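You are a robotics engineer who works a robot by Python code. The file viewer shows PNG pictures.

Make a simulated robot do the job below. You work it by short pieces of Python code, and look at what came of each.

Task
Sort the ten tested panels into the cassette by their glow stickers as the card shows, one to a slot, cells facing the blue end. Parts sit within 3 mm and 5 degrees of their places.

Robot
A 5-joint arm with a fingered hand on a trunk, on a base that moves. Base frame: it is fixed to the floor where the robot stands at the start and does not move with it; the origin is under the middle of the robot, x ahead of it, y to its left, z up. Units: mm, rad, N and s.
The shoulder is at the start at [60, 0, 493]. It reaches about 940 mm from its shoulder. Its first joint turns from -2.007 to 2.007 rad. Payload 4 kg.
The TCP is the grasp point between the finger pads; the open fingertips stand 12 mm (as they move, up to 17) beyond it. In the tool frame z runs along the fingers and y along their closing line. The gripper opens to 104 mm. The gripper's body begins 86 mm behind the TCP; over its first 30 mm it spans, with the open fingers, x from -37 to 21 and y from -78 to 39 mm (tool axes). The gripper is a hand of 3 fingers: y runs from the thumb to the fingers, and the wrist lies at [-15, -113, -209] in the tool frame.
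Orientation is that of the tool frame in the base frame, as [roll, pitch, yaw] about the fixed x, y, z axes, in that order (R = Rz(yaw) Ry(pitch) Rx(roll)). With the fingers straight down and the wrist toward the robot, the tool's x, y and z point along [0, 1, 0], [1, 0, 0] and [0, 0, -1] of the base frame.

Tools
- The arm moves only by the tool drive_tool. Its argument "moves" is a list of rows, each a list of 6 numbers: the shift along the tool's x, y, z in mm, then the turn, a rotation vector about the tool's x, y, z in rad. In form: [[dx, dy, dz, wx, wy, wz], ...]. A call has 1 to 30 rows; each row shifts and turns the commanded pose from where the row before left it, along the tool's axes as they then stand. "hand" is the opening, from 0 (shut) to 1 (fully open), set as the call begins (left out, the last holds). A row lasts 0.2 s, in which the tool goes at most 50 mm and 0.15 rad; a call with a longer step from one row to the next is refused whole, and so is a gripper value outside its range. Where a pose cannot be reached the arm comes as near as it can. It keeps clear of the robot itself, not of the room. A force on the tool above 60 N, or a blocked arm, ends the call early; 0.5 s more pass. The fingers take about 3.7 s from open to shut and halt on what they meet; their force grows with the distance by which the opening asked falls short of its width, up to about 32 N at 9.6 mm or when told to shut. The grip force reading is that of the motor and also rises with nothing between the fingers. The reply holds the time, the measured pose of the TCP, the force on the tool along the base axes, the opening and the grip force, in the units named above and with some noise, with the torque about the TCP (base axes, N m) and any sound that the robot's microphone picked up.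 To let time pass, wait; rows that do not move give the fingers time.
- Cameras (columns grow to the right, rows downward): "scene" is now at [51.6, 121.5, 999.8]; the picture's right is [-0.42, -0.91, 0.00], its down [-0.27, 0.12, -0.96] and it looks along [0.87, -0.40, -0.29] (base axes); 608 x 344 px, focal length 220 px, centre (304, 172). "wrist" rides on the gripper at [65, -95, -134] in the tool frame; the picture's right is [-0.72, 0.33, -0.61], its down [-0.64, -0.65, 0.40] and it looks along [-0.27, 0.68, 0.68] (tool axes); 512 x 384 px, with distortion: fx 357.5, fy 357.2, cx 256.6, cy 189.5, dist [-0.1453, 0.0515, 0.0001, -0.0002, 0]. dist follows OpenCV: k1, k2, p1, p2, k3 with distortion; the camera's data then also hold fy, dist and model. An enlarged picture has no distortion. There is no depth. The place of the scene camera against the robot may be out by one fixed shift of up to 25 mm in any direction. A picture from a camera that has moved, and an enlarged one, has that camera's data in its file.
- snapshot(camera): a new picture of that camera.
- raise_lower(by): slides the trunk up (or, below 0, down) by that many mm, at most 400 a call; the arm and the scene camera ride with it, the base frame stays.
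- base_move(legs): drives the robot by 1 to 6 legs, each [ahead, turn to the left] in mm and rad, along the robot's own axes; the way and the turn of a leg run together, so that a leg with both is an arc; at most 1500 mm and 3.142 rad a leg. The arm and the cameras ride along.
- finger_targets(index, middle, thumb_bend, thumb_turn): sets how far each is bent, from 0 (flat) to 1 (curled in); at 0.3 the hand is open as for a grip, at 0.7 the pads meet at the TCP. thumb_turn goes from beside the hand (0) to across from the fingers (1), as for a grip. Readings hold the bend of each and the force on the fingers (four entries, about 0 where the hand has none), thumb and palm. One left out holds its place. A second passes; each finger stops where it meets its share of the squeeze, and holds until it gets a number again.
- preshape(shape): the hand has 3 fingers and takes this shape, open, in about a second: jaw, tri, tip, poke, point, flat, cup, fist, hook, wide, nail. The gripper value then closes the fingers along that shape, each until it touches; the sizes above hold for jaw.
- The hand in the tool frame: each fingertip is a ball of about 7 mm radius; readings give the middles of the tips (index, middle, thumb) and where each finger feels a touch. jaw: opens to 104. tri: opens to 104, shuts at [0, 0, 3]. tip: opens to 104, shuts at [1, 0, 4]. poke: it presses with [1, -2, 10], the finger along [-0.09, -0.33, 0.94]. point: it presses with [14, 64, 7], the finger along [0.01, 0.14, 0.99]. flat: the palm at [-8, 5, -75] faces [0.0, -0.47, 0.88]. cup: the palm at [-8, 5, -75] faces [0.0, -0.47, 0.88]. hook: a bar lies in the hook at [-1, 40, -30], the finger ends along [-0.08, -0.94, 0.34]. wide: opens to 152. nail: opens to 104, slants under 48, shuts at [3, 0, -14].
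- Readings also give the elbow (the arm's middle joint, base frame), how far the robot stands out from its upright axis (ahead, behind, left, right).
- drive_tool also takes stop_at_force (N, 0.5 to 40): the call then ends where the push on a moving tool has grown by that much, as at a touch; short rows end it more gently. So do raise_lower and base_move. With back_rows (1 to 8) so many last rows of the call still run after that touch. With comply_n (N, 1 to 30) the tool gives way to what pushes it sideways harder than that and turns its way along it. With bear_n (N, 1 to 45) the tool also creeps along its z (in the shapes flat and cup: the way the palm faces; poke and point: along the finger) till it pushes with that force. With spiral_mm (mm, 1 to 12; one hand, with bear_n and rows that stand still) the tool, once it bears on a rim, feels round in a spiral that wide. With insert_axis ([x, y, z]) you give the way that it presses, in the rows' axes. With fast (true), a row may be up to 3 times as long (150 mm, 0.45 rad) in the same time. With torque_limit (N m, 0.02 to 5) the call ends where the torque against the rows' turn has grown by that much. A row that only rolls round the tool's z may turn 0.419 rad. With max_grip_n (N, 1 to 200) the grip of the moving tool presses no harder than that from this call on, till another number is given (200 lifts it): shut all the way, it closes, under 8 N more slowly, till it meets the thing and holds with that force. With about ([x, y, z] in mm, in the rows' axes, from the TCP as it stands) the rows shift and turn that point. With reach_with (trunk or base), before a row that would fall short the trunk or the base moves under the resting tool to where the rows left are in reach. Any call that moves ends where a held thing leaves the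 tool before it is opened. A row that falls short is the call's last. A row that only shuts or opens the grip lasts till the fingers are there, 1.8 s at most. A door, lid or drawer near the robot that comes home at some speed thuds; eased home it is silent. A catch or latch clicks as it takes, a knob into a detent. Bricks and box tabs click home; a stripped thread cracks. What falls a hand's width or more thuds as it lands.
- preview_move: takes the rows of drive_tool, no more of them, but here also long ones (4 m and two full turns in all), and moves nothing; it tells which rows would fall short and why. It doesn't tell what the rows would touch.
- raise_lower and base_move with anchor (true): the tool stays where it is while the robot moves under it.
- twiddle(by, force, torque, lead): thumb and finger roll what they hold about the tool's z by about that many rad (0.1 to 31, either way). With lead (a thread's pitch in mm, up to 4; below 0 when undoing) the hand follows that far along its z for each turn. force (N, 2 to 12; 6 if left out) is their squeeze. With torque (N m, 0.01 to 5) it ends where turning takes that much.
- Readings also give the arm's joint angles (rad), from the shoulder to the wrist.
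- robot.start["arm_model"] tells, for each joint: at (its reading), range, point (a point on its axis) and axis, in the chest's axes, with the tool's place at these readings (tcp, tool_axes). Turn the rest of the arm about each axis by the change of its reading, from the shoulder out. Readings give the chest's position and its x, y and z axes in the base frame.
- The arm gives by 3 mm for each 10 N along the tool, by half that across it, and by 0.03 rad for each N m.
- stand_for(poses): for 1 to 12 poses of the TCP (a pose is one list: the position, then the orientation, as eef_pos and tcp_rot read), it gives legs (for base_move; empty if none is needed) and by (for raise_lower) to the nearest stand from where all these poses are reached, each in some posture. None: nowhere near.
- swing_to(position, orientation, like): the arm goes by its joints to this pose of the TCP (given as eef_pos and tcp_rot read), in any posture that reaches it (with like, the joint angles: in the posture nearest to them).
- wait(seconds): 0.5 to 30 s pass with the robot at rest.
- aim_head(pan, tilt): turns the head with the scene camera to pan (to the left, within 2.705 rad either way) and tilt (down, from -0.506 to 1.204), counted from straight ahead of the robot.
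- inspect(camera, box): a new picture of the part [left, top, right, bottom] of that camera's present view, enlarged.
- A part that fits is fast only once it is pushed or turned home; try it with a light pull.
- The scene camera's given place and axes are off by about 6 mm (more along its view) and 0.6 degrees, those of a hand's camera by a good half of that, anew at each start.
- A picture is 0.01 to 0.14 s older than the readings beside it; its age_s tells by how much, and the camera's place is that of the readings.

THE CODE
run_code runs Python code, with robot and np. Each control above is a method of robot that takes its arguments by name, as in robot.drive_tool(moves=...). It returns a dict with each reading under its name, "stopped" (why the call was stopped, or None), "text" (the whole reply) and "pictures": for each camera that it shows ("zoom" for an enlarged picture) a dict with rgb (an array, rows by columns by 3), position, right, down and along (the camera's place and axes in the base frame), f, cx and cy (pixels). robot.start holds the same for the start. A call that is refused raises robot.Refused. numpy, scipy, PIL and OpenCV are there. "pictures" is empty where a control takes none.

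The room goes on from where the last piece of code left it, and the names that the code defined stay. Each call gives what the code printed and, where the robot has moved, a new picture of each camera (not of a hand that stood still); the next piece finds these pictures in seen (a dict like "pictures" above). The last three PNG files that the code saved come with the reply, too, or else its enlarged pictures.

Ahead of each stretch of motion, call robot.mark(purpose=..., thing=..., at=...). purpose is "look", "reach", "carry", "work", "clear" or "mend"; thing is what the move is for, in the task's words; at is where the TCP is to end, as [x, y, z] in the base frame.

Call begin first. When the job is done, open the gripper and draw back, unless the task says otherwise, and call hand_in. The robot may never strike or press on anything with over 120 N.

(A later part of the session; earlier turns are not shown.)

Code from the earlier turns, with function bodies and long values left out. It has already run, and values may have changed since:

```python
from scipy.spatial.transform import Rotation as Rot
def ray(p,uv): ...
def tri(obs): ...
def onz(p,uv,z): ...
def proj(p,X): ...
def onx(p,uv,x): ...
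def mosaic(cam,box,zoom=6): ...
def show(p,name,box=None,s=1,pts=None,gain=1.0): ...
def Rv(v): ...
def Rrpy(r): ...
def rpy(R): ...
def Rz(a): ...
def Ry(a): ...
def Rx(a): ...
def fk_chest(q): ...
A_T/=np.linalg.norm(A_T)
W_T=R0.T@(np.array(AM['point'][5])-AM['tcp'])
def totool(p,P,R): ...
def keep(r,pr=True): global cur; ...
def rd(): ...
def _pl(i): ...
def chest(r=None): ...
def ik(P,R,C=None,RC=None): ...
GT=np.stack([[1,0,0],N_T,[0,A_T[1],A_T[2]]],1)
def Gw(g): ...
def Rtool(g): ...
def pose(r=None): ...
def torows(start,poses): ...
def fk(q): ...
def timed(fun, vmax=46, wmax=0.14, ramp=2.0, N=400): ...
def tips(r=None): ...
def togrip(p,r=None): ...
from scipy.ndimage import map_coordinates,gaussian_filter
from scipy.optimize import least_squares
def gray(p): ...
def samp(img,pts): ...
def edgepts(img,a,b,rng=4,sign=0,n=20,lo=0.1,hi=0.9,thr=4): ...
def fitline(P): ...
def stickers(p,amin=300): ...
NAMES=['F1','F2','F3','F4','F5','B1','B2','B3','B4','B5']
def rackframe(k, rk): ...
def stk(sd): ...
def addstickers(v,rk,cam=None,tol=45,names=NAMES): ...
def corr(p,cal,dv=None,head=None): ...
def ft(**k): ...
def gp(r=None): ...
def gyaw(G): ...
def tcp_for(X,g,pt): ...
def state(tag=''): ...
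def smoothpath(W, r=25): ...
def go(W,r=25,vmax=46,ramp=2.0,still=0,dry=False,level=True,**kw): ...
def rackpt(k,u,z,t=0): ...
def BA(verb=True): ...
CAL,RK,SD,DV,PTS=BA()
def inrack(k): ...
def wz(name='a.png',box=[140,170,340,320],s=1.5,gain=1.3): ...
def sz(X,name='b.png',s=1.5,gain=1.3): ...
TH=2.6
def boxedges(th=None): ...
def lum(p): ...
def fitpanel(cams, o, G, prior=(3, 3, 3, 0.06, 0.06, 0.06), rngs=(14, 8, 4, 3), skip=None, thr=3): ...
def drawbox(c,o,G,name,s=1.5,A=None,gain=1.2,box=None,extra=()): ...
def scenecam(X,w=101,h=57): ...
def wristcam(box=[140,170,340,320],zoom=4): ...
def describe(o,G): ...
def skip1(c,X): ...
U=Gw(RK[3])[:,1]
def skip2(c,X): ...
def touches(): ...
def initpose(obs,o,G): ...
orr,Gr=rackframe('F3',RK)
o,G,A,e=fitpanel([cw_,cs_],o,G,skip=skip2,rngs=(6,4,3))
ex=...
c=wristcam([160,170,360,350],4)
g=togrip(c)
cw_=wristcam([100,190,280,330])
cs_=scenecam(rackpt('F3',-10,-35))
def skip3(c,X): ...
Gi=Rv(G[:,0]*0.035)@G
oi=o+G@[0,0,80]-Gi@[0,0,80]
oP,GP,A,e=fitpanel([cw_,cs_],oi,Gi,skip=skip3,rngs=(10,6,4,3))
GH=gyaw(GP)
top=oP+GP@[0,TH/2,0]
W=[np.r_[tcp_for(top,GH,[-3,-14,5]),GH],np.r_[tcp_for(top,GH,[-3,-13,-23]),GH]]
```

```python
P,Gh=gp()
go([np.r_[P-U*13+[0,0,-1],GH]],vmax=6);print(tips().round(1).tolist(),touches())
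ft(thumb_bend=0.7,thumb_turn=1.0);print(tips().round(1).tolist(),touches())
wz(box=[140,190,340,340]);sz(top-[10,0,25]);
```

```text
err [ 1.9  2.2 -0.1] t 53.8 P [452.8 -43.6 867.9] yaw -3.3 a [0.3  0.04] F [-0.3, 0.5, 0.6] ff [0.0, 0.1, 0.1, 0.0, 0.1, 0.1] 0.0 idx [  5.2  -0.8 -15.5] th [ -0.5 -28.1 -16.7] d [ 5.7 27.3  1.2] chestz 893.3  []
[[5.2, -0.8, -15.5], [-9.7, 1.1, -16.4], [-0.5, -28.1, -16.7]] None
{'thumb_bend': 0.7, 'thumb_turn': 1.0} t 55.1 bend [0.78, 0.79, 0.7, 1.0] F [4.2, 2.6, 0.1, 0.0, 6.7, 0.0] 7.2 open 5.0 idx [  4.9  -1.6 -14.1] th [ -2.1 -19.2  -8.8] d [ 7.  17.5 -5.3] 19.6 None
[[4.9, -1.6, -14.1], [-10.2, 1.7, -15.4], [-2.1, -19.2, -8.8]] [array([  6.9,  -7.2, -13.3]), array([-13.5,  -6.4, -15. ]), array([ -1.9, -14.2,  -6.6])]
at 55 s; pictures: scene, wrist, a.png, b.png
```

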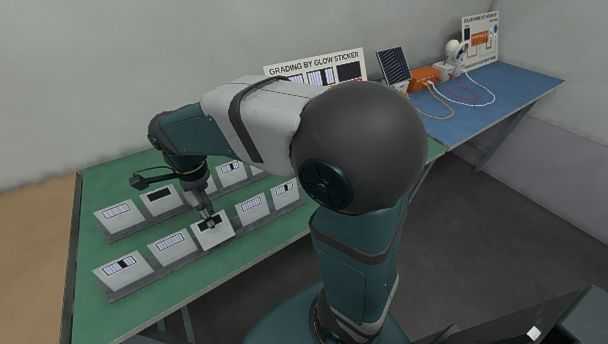

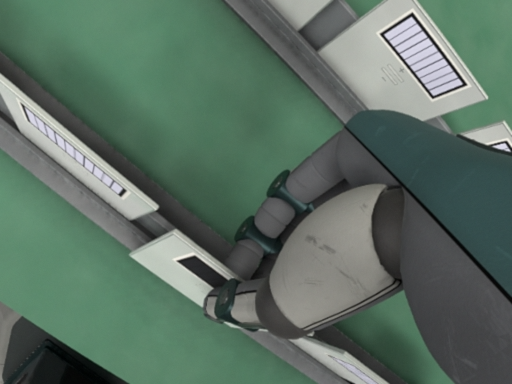

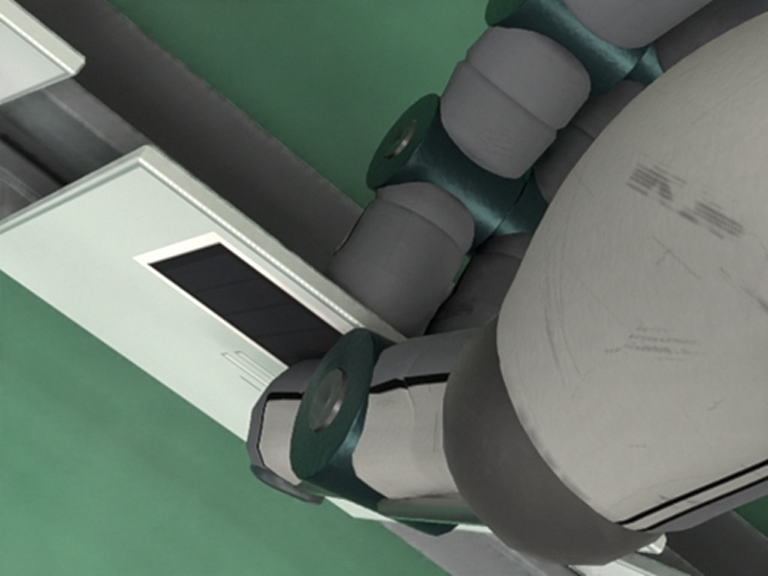

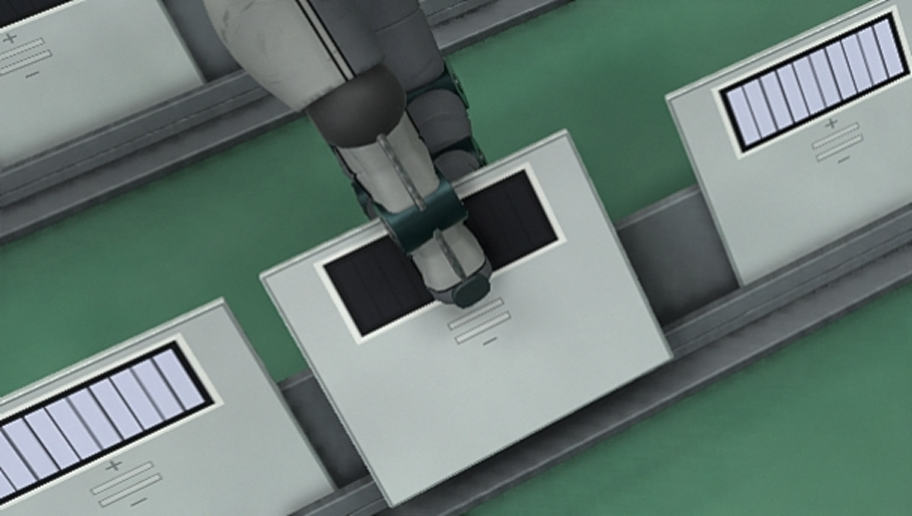

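```python
cw_=wristcam([115,190,315,350]);P2,Gh2=gp();cs_=scenecam(P2+[-20,0,-15])
Gi=Gh2@Rx(np.radians(22));oi=P2+Gh2@[-2,-7,-23]
o,G,A,e=fitpanel([cw_,cs_],oi,Gi,skip=skip2,rngs=(25,14,8,4,3));print(e);describe(o,G)
drawbox(cw_,o,G,'a.png',A=A,s=1.2);drawbox(cs_,o,G,'b.png',A=A,s=1.5)
print([(Gr.T@(o+G@np.array(X)-orr)).round(1) for X in [(40,0,80),(-40,0,80),(40,0,0),(-40,0,0)]])
```

```text
0.28800949062997183
panel top [446.7 -45.8 888.3] yaw -2.5 lean 23.8 inplane -0.7 | in hand [ -2.5  -6.  -20.8] [24.8 -0.9 -0.7]
[array([ 46.2, -15.9,  74. ]), array([-33.8, -15. ,  72.8]), array([47.6, -2.6, -4.9]), array([-32.4,  -1.7,  -6.1])]
at 55 s; pictures: a.png, b.png
```

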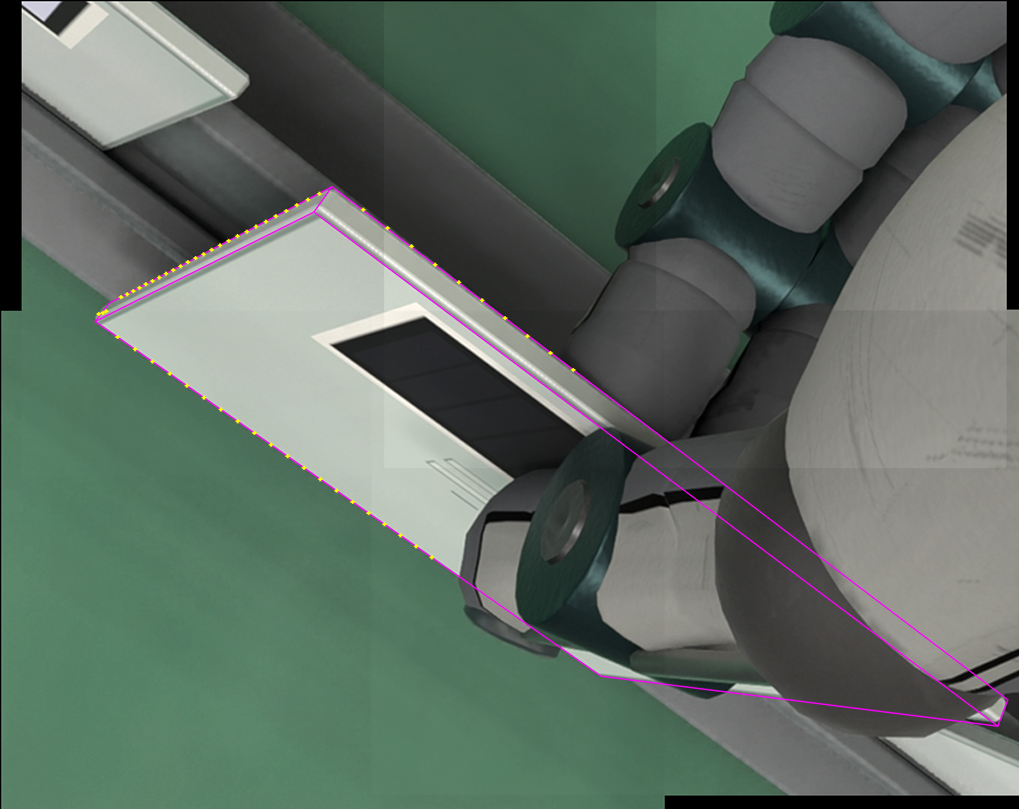

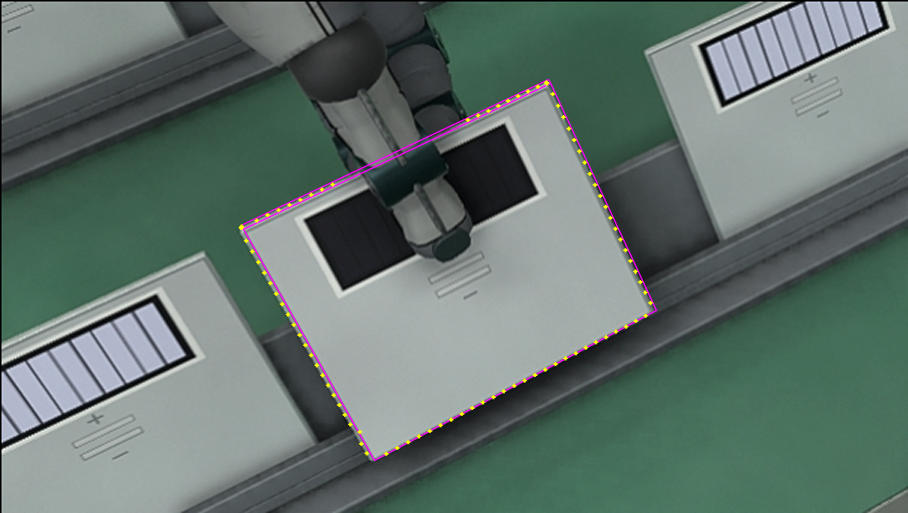

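```python
gA=togrip(wristcam([140,170,340,320]));gB=togrip(cw_);gC=togrip(wristcam([160,200,340,350]));gD=togrip(wristcam([160,170,360,350]))
def along(g,uv,aa):
    o,d=ray(g,uv);return [(o+d*(a-o[2])/d[2]).round(1).tolist() for a in aa]
for n,g,pin,mcp,tip in [('7 F2.4',gA,(619/1.5,646/1.5),(940/1.5,720/1.5),(-0.3,1.6,-0.9)),('10 F4.9',gA,(380,350),(610,430),(8.9,3.1,1.0)),('11 F0.4',gA,(383,359),(612,430),(7.6,1.9,0.8)),('9 F0',gC,(306/1.2,460/1.2),(610/1.2,545/1.2),(2.9,-16.5,-8.9)),('open',gD,(276/1.2,743/1.2),(600/1.2,745/1.2),(0,-26.5,-16.1)),('now',gB,(564/1.2,520/1.2),(865/1.2,590/1.2),(-2.1,-19.2,-8.8))]:
    print(n,tip,'pin',along(g,pin,[tip[2]-17,tip[2]-20]),'mcp',along(g,mcp,[tip[2]-42,tip[2]-48]))
```

```text
7 F2.4 (-0.3, 1.6, -0.9) pin [[3.6, -4.2, -17.9], [4.8, -3.9, -20.9]] mcp [[-5.5, 6.4, -42.9], [-2.0, 6.5, -48.9]]
10 F4.9 (8.9, 3.1, 1.0) pin [[11.4, 0.1, -16.0], [12.5, 0.3, -19.0]] mcp [[-2.1, 8.9, -41.0], [1.2, 8.9, -47.0]]
11 F0.4 (7.6, 1.9, 0.8) pin [[10.6, -0.4, -16.2], [11.7, -0.2, -19.2]] mcp [[-2.1, 9.1, -41.2], [1.1, 9.0, -47.2]]
9 F0 (2.9, -16.5, -8.9) pin [[8.6, -13.7, -25.9], [9.8, -13.2, -28.9]] mcp [[-3.3, -1.8, -50.9], [0.3, -1.2, -56.9]]
open (0, -26.5, -16.1) pin [[6.3, -22.2, -33.1], [7.6, -21.4, -36.1]] mcp [[-0.9, -4.3, -58.1], [2.9, -3.5, -64.1]]
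now (-2.1, -19.2, -8.8) pin [[6.2, -13.3, -25.8], [7.5, -12.8, -28.8]] mcp [[-4.6, -0.6, -50.8], [-0.9, -0.1, -56.8]]
at 55 s; pictures: 228_zoom.png, 229_zoom.png, 230_zoom.png
```

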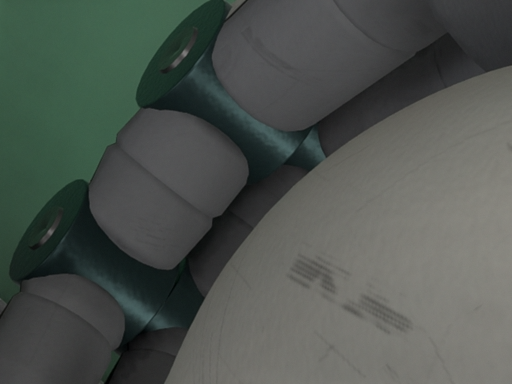

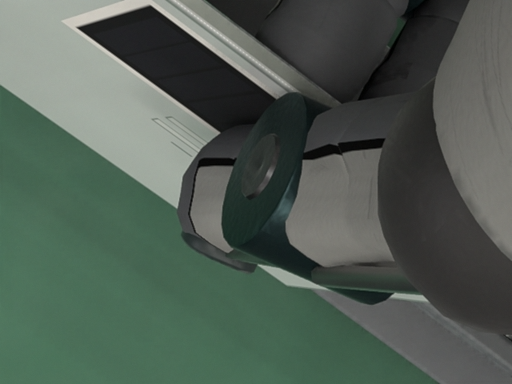

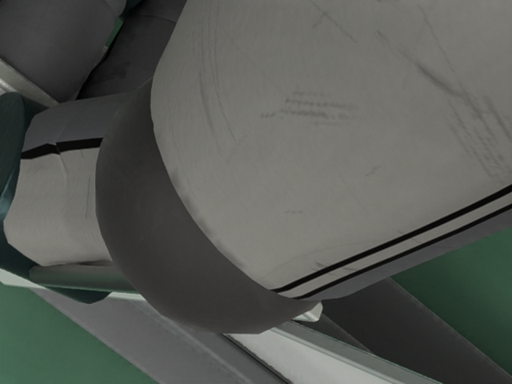

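```python
OH,PH=describe(o,G)
def angles(G):
    g=np.arctan2(-G[0,0],G[1,0]);Gl=Gw(g).T@G
    return g,np.arcsin(-Gl[1,2]),np.arcsin(-Gl[2,0])
def solve_hand(X,target,yaw,lean,inplane=None,wi=1.0):
    # hand pose that puts the panel's point X at target, with the roll axis in the arm's plane
    Gh0=Gw(yaw)@Rx(lean)@PH.T
    def f(x):
        Gh=Rv(x)@Gh0;return np.array(target)-Gh@(OH+PH@np.array(X,float)),Gh@GT.T
    def res(x):
        P,R=f(x);g,l,ip=angles(R@GT@PH)
        return [100*ik(P,R)[1],100*(g-yaw),l-lean]+([] if inplane is None else [wi*(ip-inplane)])
    return f(least_squares(res,np.zeros(3)).x)
def panel_at(P=None,R=None):
    if P is None: P,R=pose()
    return P+R@GT@OH,R@GT@PH
def feas(P,R):
    for i in range(3):
        q,e,mg=ik(P,R);C,RC=chest();w=P+R@W_T-(C+RC@[60,0,0]);k=np.cross([0,0,1],w);k/=np.linalg.norm(k)
        b=np.cross(R@A_T,k);R=Rv(-e*b/np.linalg.norm(b))@R
    return P,R
def posepath(poses,r=25):
    R0_=poses[0][1];W=[np.r_[P,Rot.from_matrix(R@R0_.T).as_rotvec()] for P,R in poses]
    rs=r if hasattr(r,'__len__') else [r]*(len(W)-2);pts=[W[0]]
    for i in range(1,len(W)-1):
        a,b,c=W[i-1],W[i],W[i+1];la=np.linalg.norm((b-a)[:3])+1e-6;lc=np.linalg.norm((c-b)[:3])+1e-6
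        p0=b+(a-b)*min(rs[i-1]/la,0.5 if i>1 else 0.95);p2=b+(c-b)*min(rs[i-1]/lc,0.5 if i<len(W)-2 else 0.95)
        pts+=[(1-s)**2*p0+2*s*(1-s)*b+s*s*p2 for s in np.linspace(0,1,12)]
    pts.append(W[-1]);pts=np.array(pts)
    d=np.r_[0,np.cumsum(np.linalg.norm(np.diff(pts,axis=0)*[1,1,1,100,100,100],axis=1)+1e-9)];d/=d[-1]
    def f(s):
        v=np.array([np.interp(s,d,pts[:,j]) for j in range(6)]);return v[:3],Rv(v[3:])@R0_
    return f
ERRS=[]
def gop(poses,r=25,vmax=46,ramp=2.0,still=0,dry=False,**kw):
    p0=pose();ps=[feas(*p) for p in timed(posepath([p0]+list(poses),r),vmax=vmax,ramp=ramp)]
    mg=min(ik(*p)[2] for p in ps);rows=torows(p0,ps)+[[0.]*6]*still
    assert mg>0.03 and len(rows)<=30,(mg,len(rows))
    pv=robot.preview_move(moves=rows)['text']
    if dry or not pv.startswith('every row'):
        print(len(rows),mg,pv);assert dry;return ps
    keep(robot.drive_tool(moves=rows,**kw),False)
    state('err %s'%(pose()[0]-ps[-1][0]).round(1));return ps
def rackcorners(k,o,G):
    orr,Gr=rackframe(k,RK);return [(Gr.T@(o+G@np.array(X)-orr)).round(1).tolist() for X in [(40,0,80),(-40,0,80),(40,0,0),(-40,0,0)]]
p1=solve_hand((0,0,80),orr+Gr@[6,-12,61],RK[3],np.radians(20))
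p2=solve_hand((0,0,80),orr+Gr@[4,0,61],RK[3],np.radians(13))
print(rackcorners('F3',*panel_at(*p1)),rackcorners('F3',*panel_at(*p2)),p2[0])
print(robot.preview_move(moves=[[0]*6])['text'],[ (pose()[0]+pose()[1]@np.array(t)).round(1) for t in cur['fingertips']])
robot.mark(purpose='mend',thing='no glow panel, front row',at=p2[0].tolist())
gop([p1,p2],r=6,vmax=6)
def measure(rngs=(14,8,4,3),box=[115,170,335,350],skip=skip2,draw=True,init=None):
    global OH,PH,cw_,cs_
    oi,Gi=init or panel_at();cw_=wristcam(box);cs_=scenecam(oi+Gi@[0,0,40])
    o,G,A,e=fitpanel([cw_,cs_],oi,Gi,skip=skip,rngs=rngs);print('fit',round(e,2),[len(a[1]) for a in A],end=' ');OH,PH=describe(o,G)
    if draw: drawbox(cw_,o,G,'a.png',A=A,s=0.9);drawbox(cs_,o,G,'b.png',A=A,s=1.2)
    return o,G
o,G=measure();print(rackcorners('F3',o,G),touches())
```

```text
panel top [446.7 -45.8 888.3] yaw -2.5 lean 23.8 inplane -0.7 | in hand [ -2.5  -6.  -20.8] [24.8 -0.9 -0.7]
[[46.0, -12.2, 60.2], [-34.0, -11.8, 61.8], [44.5, -5.2, -19.4], [-35.5, -4.8, -17.9]] [[43.9, -0.7, 58.5], [-35.9, 0.7, 63.5], [38.9, -3.4, -21.3], [-40.9, -2.1, -16.3]] [459.41  -51.315 882.508]
every row is in reach
fingertips at the last pose, as now bent (base frame): [[450.0, -40.0, 882.0], [452.0, -55.0, 883.0], [433.0, -46.0, 876.0]] [array([451.5, -38.7, 881.7]), array([454., -54., 883.]), array([433.6, -44.7, 876.3])]
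err [-0.9 -0.4  1.7] t 56.7 P [458.5 -51.7 884.2] yaw -4.0 a [12.08  3.64] F [0.2, 0.3, -0.2] ff [5.8, 3.0, 0.0, 0.0, 8.7, 0.1] 9.4 idx [  5.   -1.5 -13.9] th [ -1.5 -18.9  -7.6] d [ 6.5 17.4 -6.3] chestz 893.3  ['touch: [[6.2, -13.5, -6.4], [-13.8, -13.4, -8.1], [-2.5, -14.2, 3.5]]']
fit 0.22 [56, 85] panel top [444.1 -54.  904.6] yaw -1.2 lean 12.1 inplane 2.9 | in hand [ -1.6  -9.6 -23.1] [24.3 -1.6 -2. ]
[[42.6, -6.3, 57.5], [-37.2, -2.9, 60.8], [39.2, -10.0, -22.3], [-40.6, -6.7, -19.1]] [array([  6.2,  -6.9, -13.2]), array([-13.8,  -5.8, -14.5]), array([ -2.5, -13.4,  -5.7])]
at 57 s; pictures: scene, wrist, a.png, b.png
```

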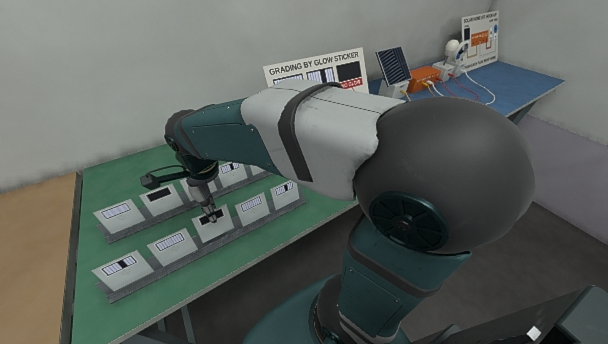

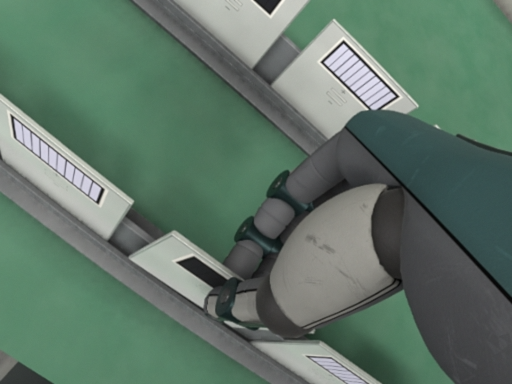

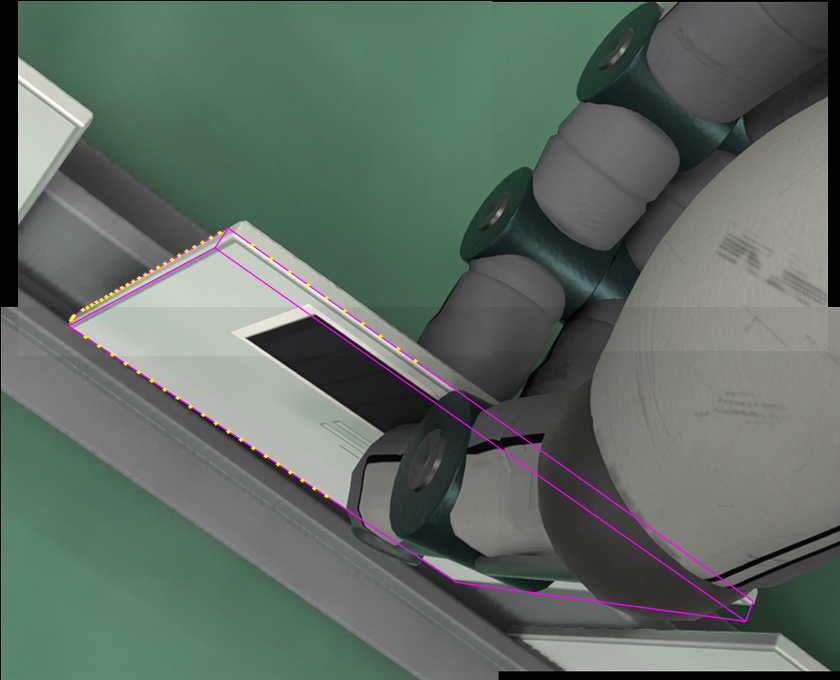

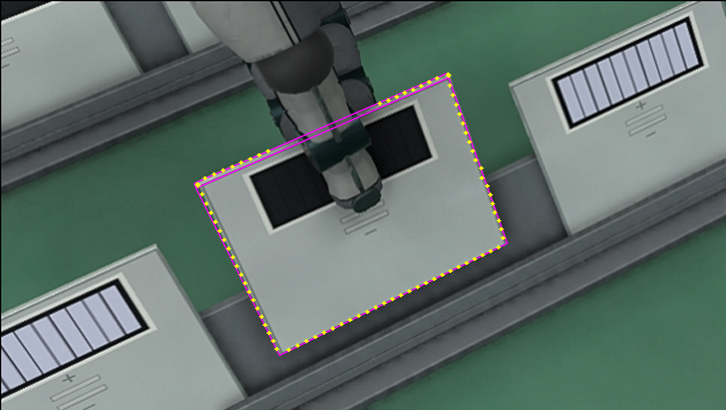

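```python
def lum(p):
    if 'l' not in p:
        v=p['rgb'].astype(float).min(2);v=np.where(v>118,118+(v-118)*0.2,v)
        p['l']=gaussian_filter(v,0.8)
    return p['l']
P2,Gh2=gp()
o,G=measure(rngs=(12,8,4,3),init=(P2+Gh2@[-2.5,-6,-20.8],Gh2@Rv(np.radians([24.8,-0.9,-0.7]))));print(rackcorners('F3',o,G))
for k in ('F2','F4'):
    ok,Gk,A,e=fitpanel([cw_,cs_],*rackframe(k,RK),prior=(3,3,3,1e-4,1e-4,1e-4),rngs=(8,4,3),skip=lambda c,X:X[2]>30 or (c['cam']=='wrist' and abs(X[0])<25));print(k,e,[len(a[1]) for a in A],rackcorners(k,ok,Gk)[2])
```

```text
fit 0.25 [53, 85] panel top [444.1 -54.  904.6] yaw -1.2 lean 12.1 inplane 2.9 | in hand [ -1.6  -9.6 -23.1] [24.3 -1.6 -2. ]
[[42.7, -6.3, 57.5], [-37.2, -2.9, 60.8], [39.2, -10.0, -22.3], [-40.6, -6.7, -19.1]]
F2 0.007571080746540029 [13, 23] [40.6, -0.5, -0.6]
F4 0.1314301763387059 [5, 27] [40.2, -0.9, -0.8]
at 57 s; pictures: a.png, b.png
```

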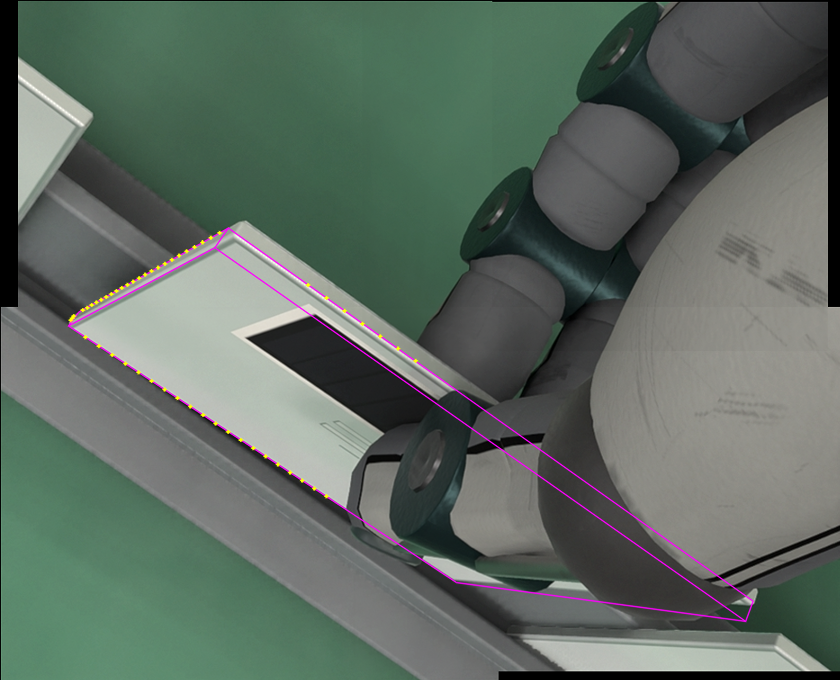

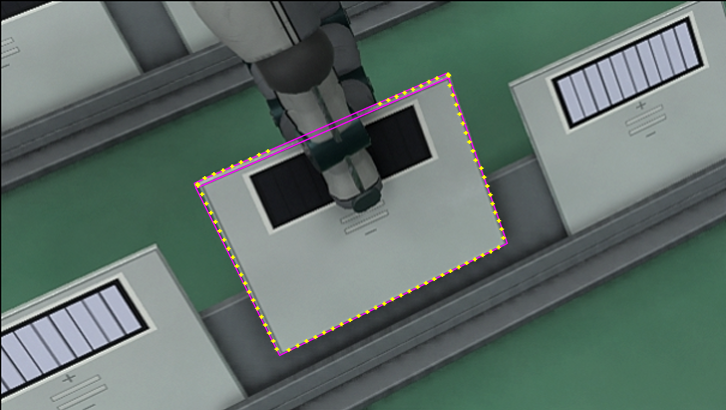

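```python
def lum(p):
    if 'l' not in p:
        c=p['rgb'].astype(float);v=c.min(2)-1.5*np.maximum(0,c.max(2)-c.min(2)-12);v=np.where(v>95,95+(v-95)*0.3,v)
        p['l']=gaussian_filter(v,0.8)
    return p['l']
o,G=measure(rngs=(12,8,4,3),init=(P2+Gh2@[-2.5,-6,-20.8],Gh2@Rv(np.radians([24.8,-0.9,-0.7]))));print(rackcorners('F3',o,G))
```

```text
fit 0.18 [59, 85] panel top [445.9 -54.9 903.7] yaw -1.1 lean 13.4 inplane 3.5 | in hand [ -2.4  -8.  -21.9] [25.6 -1.  -1.9]
[[42.7, -6.3, 57.5], [-37.2, -2.8, 61.6], [38.5, -8.1, -22.4], [-41.4, -4.6, -18.3]]
at 57 s; pictures: a.png, b.png
```

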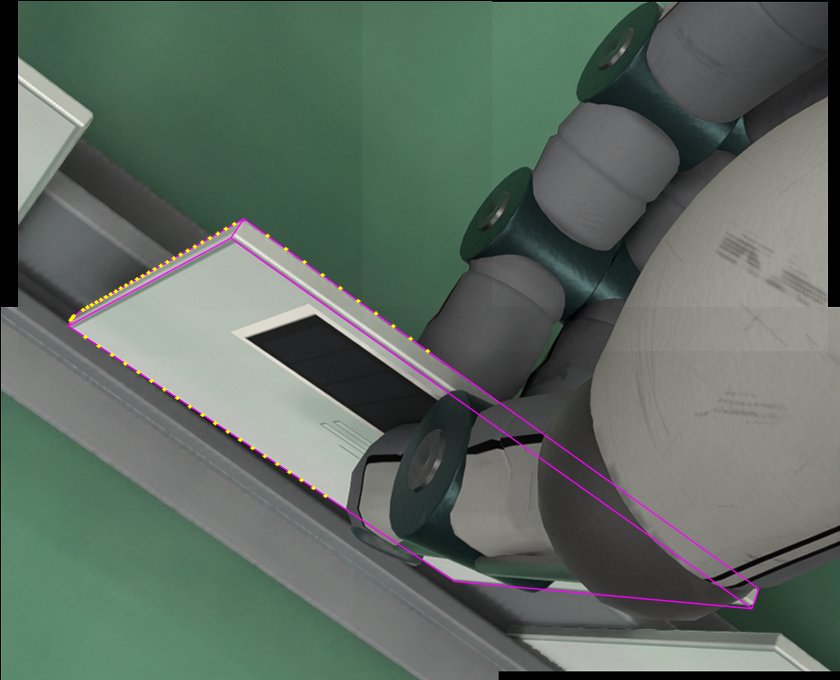

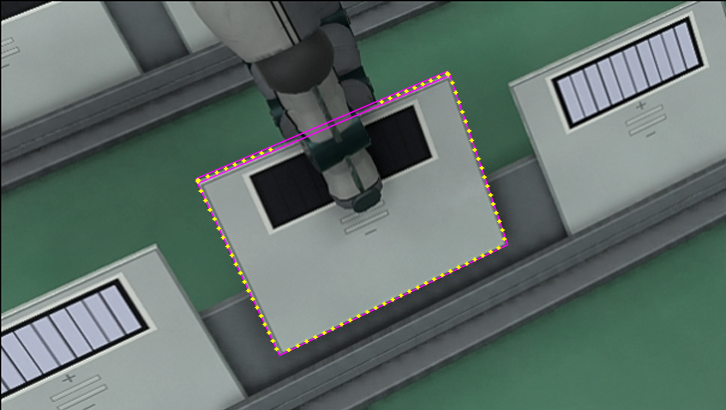

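```python
yw=RK[3]-np.radians(1.0)
p1=solve_hand((0,0,80),orr+Gr@[2,1.2,61],yw,np.radians(12))
p2=solve_hand((0,0,80),orr+Gr@[2,1.0,67],yw,np.radians(12))
print(rackcorners('F3',*panel_at(*p2)))
gop([p1,p2],r=3,vmax=4)
o,G=measure(rngs=(12,8,4,3));print(rackcorners('F3',o,G))
```

```text
[[41.9, 0.8, 63.7], [-37.9, 1.2, 70.3], [35.2, -3.4, -15.9], [-44.5, -3.1, -9.3]]
err [-0.  -0.3 -0.8] t 58.0 P [460.  -55.5 875.6] yaw -6.7 a [13.9  4. ] F [-0.7, 0.3, 1.1] ff [5.2, 2.4, 0.1, 0.0, 8.1, 0.1] 7.6 idx [  5.   -1.5 -13.9] th [ -1.5 -18.9  -7.6] d [ 6.5 17.4 -6.3] chestz 893.3  ['touch: [[6.6, -14.3, -8.2], [-13.7, -13.8, -8.0], [-2.0, -15.3, 2.6]]']
fit 0.26 [62, 84] panel top [447.9 -58.5 894.2] yaw -3.9 lean 13.9 inplane 4.5 | in hand [ -2.4  -7.  -21.2] [27.7 -1.2 -1.6]
[[41.4, -0.4, 64.8], [-38.3, -0.4, 71.3], [34.9, -1.8, -14.9], [-44.8, -1.8, -8.5]]
at 58 s; pictures: scene, wrist, a.png, b.png
```

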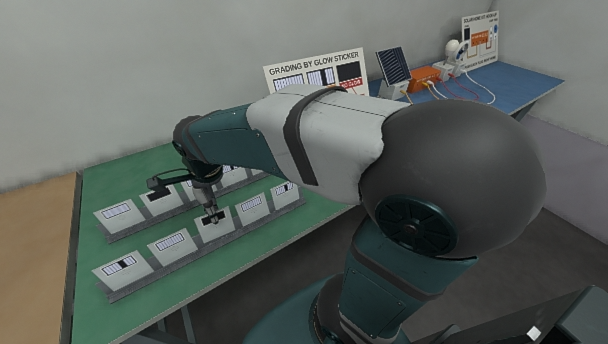

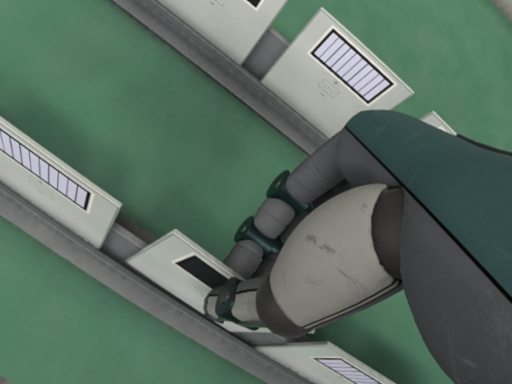

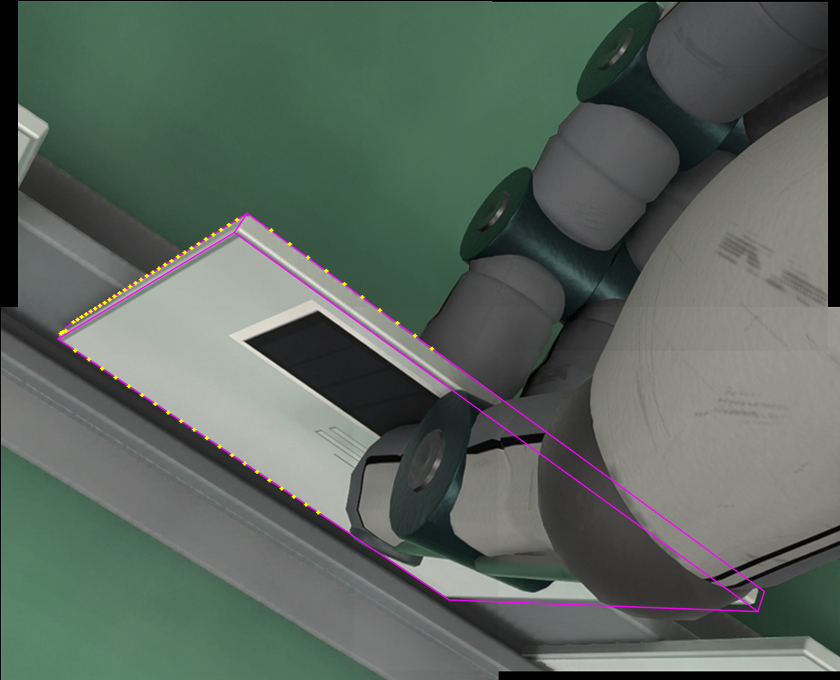

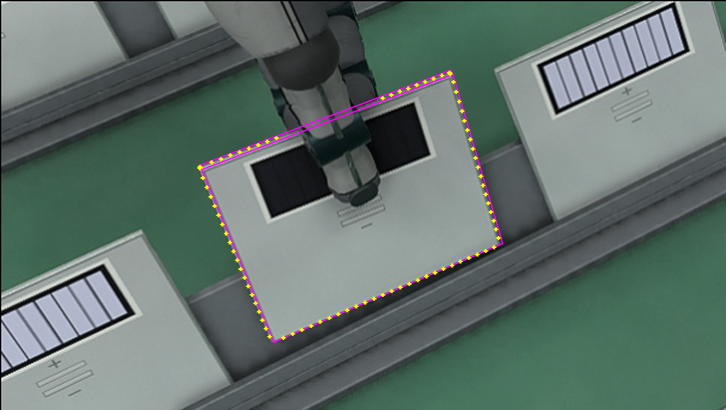

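```python
P,R=pose()
gop([(P+Gr@[0,0,10.5],R)],vmax=3,stop_at_force=4)
o,G=measure(rngs=(12,8,4,3),skip=skip1);cs=rackcorners('F3',o,G);print(cs)
if min(cs[0][2],cs[1][2])>73.5:
    ft(thumb_bend=0.55,thumb_turn=1.0)
    sz(orr-[10,0,30],'c.png')
```

```text
err [ 0.4 -0.3  1.1] t 59.4 P [457.7 -55.6 866.6] yaw -6.7 a [13.8   4.07] F [0.2, 0.5, 3.3] ff [4.8, 3.4, 0.0, 0.1, 8.9, 0.0] 8.8 idx [  5.   -1.5 -13.9] th [ -1.5 -18.9  -7.6] d [ 6.5 17.4 -6.3] chestz 893.3  ['touch: [[6.6, -13.8, -8.6], [-14.0, -14.3, -9.8], [-1.7, -15.1, 2.9]]']
fit 0.12 [37, 55] panel top [445.6 -57.9 885.6] yaw -3.7 lean 15.0 inplane 3.1 | in hand [ -1.7  -7.  -21.4] [28.7 -2.7 -1.9]
[[39.9, -2.0, 74.9], [-40.0, -2.1, 79.4], [35.4, -1.8, -4.9], [-44.5, -1.8, -0.5]]
{'thumb_bend': 0.55, 'thumb_turn': 1.0} t 60.7 bend [0.78, 0.79, 0.58, 1.0] F [0.1, 0.1, 0.0, 0.0, 0.0, 0.0] 0.0 open 11.8 idx [  5.   -1.5 -13.9] th [  0.2 -28.  -15.8] d [ 4.8 26.5  1.9] 27.0 None
at 61 s; pictures: scene, wrist, a.png, b.png, c.png
```

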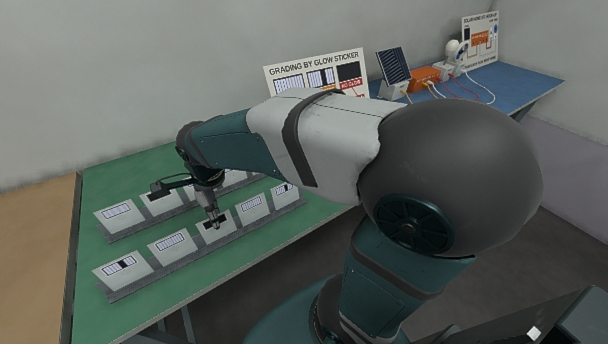

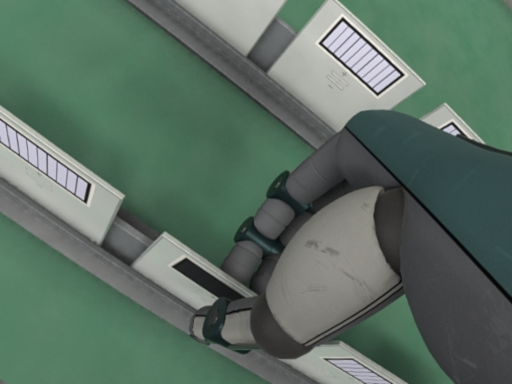

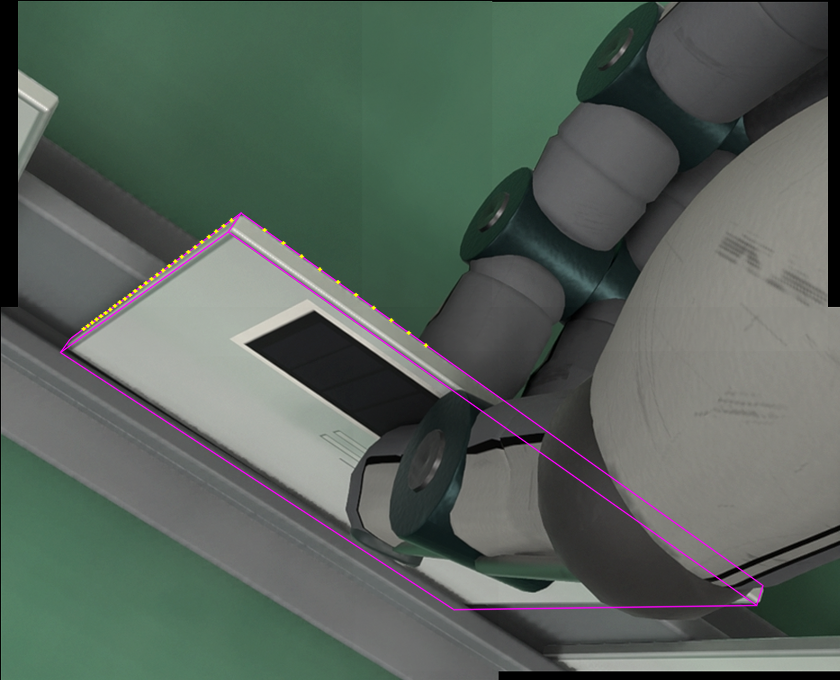

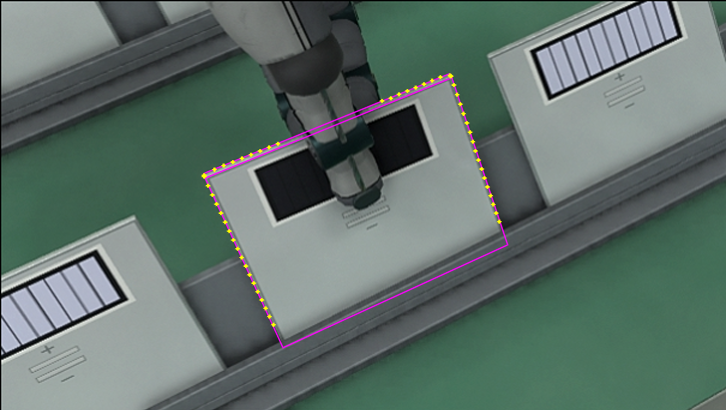

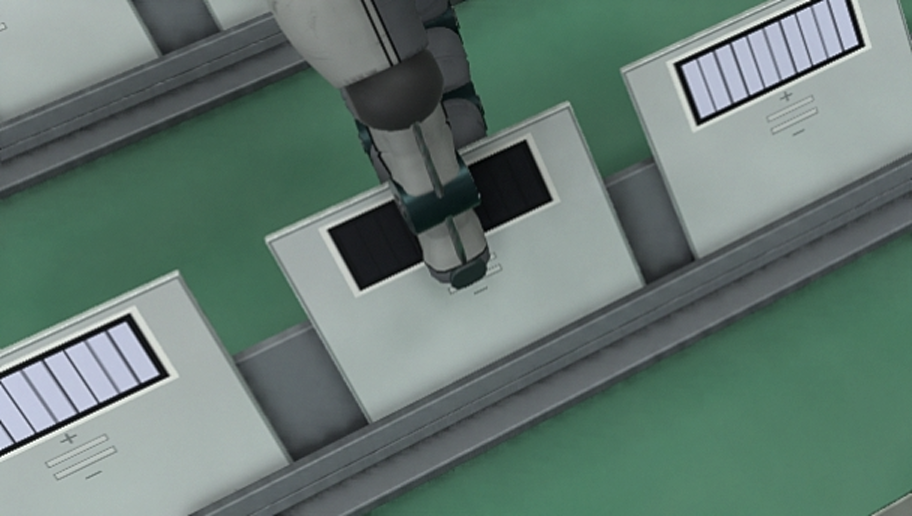

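```python
P,R=pose();GH=RK[3]+np.radians(7)
IDX=np.array([4,14.5,-6.5])
hov=tcp_for(rackpt('F3',14,24,-3),GH,IDX)
robot.mark(purpose='mend',thing='no glow panel, front row',at=hov.tolist())
gop([(P+Gr@[0,3.5,-3],R),(P+Gr@[0,3.5,-22],R),(hov,Rtool(GH))],r=[2,10],vmax=9)
keep(robot.drive_tool(moves=[[0]*6]*3,hand=0.0),False);state();print(cur['shape'],cur['bend'],cur['opening'],tips().round(1).tolist())
cs_=scenecam(orr+Gr@[0,0,40]);cw_=wristcam([115,170,335,350])
oP,GP,A,e=fitpanel([cs_],orr+Gr@[-3,0,0],Gr,prior=(3,.01,.5,1e-4,1e-4,1e-4),rngs=(8,4,3),skip=lambda c,X:X[2]>70 or X[2]<1);print(e,rackcorners('F3',oP,GP))
drawbox(cs_,oP,GP,'b.png',A=A)
```

```text
err [ 0.6 -0.6 -1.1] t 62.8 P [447.1 -62.8 898.9] yaw 3.5 a [-0.1  -0.06] F [0.4, 0.3, -0.7] ff [0.0, 0.1, 0.0, 0.0, 0.0, 0.0] 0.1 idx [  5.   -1.5 -13.9] th [ -0.6 -26.2 -14.5] d [ 5.6 24.6  0.5] chestz 893.3  []
 t 65.7 P [447.  -62.9 898.9] yaw 3.5 a [-0.1  -0.06] F [0.01, 0.13, 0.07] ff [0.0, 0.0, 0.0, 0.0, 0.0, 0.1] 2.9 idx [ 4.1 10.8 -8.9] th [  2.6   3.  -16. ] d [1.5 7.8 7.1] chestz 893.3  []
nail [0.76, 0.94, 0.5, 1.0] 0.4 [[4.1, 10.8, -8.9], [-9.6, 26.4, -41.3], [2.6, 3.0, -16.0]]
0.12372936006720507 [[37.5, -0.0, 80.0], [-42.5, -0.0, 80.0], [37.5, -0.0, 0.0], [-42.5, -0.0, 0.0]]
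at 66 s; pictures: scene, wrist, b.png
```

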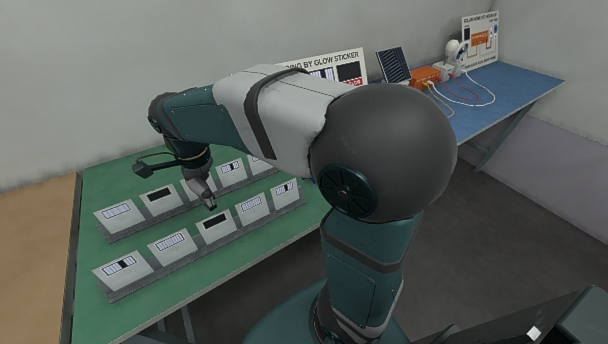

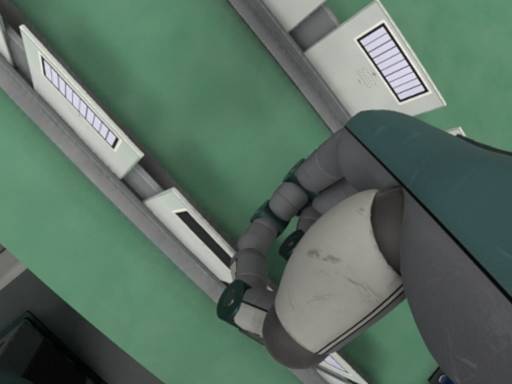

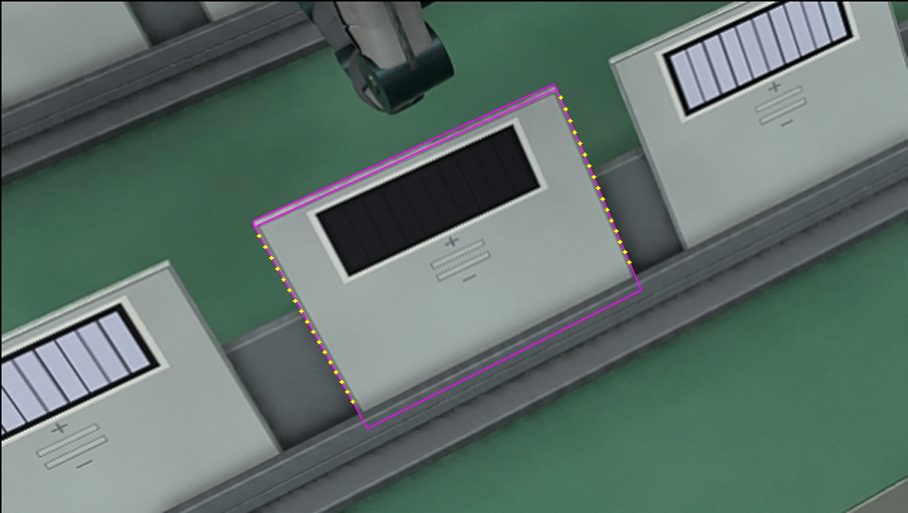

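```python
TOFF={k:0.0 for k in NAMES};TOFF['F3']=-2.5
robot.mark(purpose='reach',thing='no glow panel, front row',at=tcp_for(rackpt('F3',3,-8,-2.5),GH,tips()[0]).tolist())
ft(thumb_bend=0.62,thumb_turn=1.0)
IDX=tips()[0]
W=[np.r_[tcp_for(rackpt('F3',14,-7,-2.5),GH,IDX),GH],np.r_[tcp_for(rackpt('F3',3,-8,-2.5),GH,IDX),GH]]
go(W,r=5,vmax=5);print(inrack('F3'),touches(),cur['bend'])
wz();sz(orr-[10,0,25]);
```

```text
{'thumb_bend': 0.62, 'thumb_turn': 1.0} t 67.0 bend [0.77, 0.97, 0.61, 1.0] F [0.0, 0.0, 0.0, 0.0, 0.1, 0.1] 0.1 open 3.4 idx [  4.7  10.6 -11.3] th [ 5.1 -8.8 -9.3] d [-0.4 19.4 -2. ] 19.5 None
err [1.  0.7 0.7] t 69.5 P [440.4 -60.8 863.9] yaw 3.9 a [-0.11 -0.01] F [0.7, 0.3, 0.3] ff [0.0, 0.1, 0.0, 0.0, 0.0, 0.0] 0.1 idx [  4.7  10.6 -11.3] th [  3.  -14.3  -8.3] d [ 1.7 24.9 -3. ] chestz 893.3  []
[array([-1.7,  3.9,  7.3]), array([ -6.5, -20.6,  10.3])] None [0.77, 0.97, 0.48, 1.0]
at 69 s; pictures: scene, wrist, a.png, b.png
```

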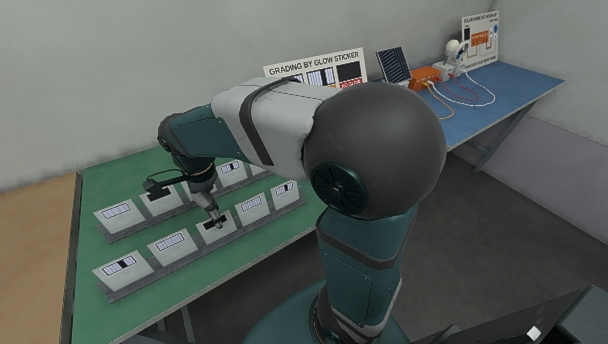

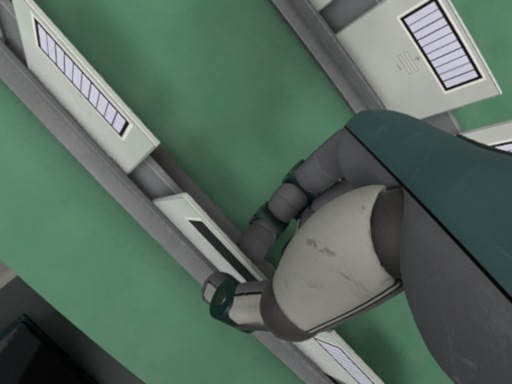

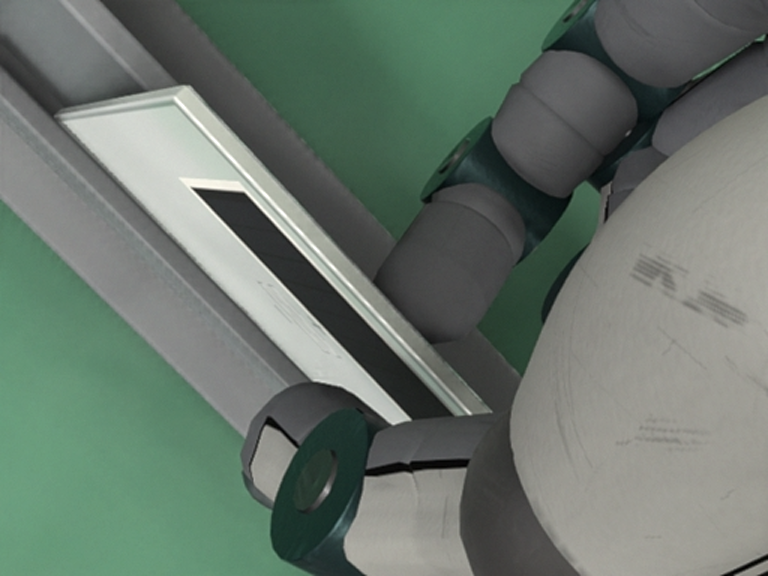

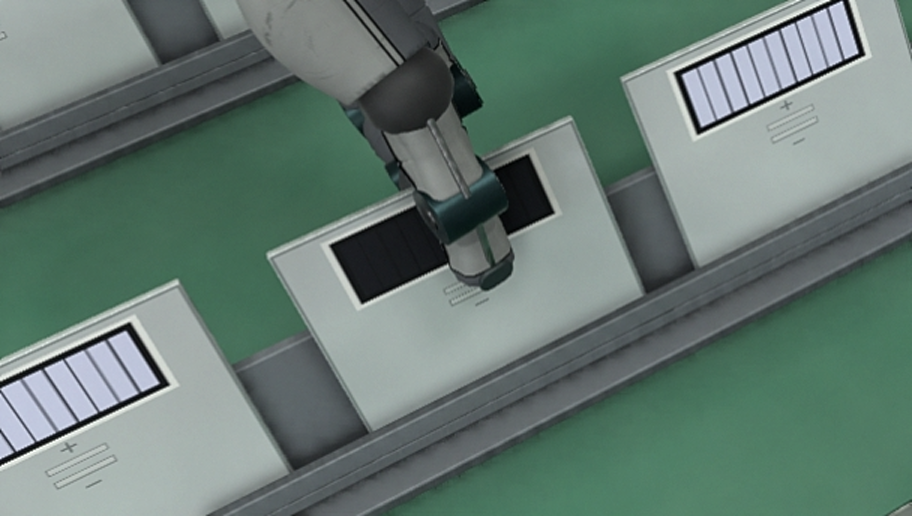

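```python
ft(thumb_bend=0.82,thumb_turn=1.0);print(touches(),inrack('F3'))
Gi=Gr@Rx(np.radians(-3));oi=orr+Gr@[-2.5,0,80]-Gi@[0,0,80]
o,G=measure(skip=skip1,init=(oi,Gi));print(rackcorners('F3',o,G))
```

```text
{'thumb_bend': 0.82, 'thumb_turn': 1.0} t 70.4 bend [0.77, 0.97, 0.72, 1.0] F [5.9, 0.1, 0.0, 0.0, 6.2, 0.1] 6.7 open 4.0 idx [ 3.9 11.1 -9.8] th [ 2.7 -7.  -2. ] d [ 1.2 18.1 -7.8] 19.7 None
[array([ 7.7,  3.3, -6.8]), None, array([ 2.8, -0.7, -0.8])] [array([-3.3,  5.2,  6.5]), array([ -6.7, -12.7,  14.2])]
fit 0.23 [27, 53] panel top [443.  -56.1 883.5] yaw -3.1 lean 13.3 inplane 0.5 | in hand [  5.4   2.3 -17.3] [13.2  1.4  6.9]
[[37.8, -1.8, 79.6], [-42.2, -1.5, 80.3], [37.1, -4.1, -0.4], [-42.9, -3.8, 0.3]]
at 70 s; pictures: scene, wrist, a.png, b.png
```

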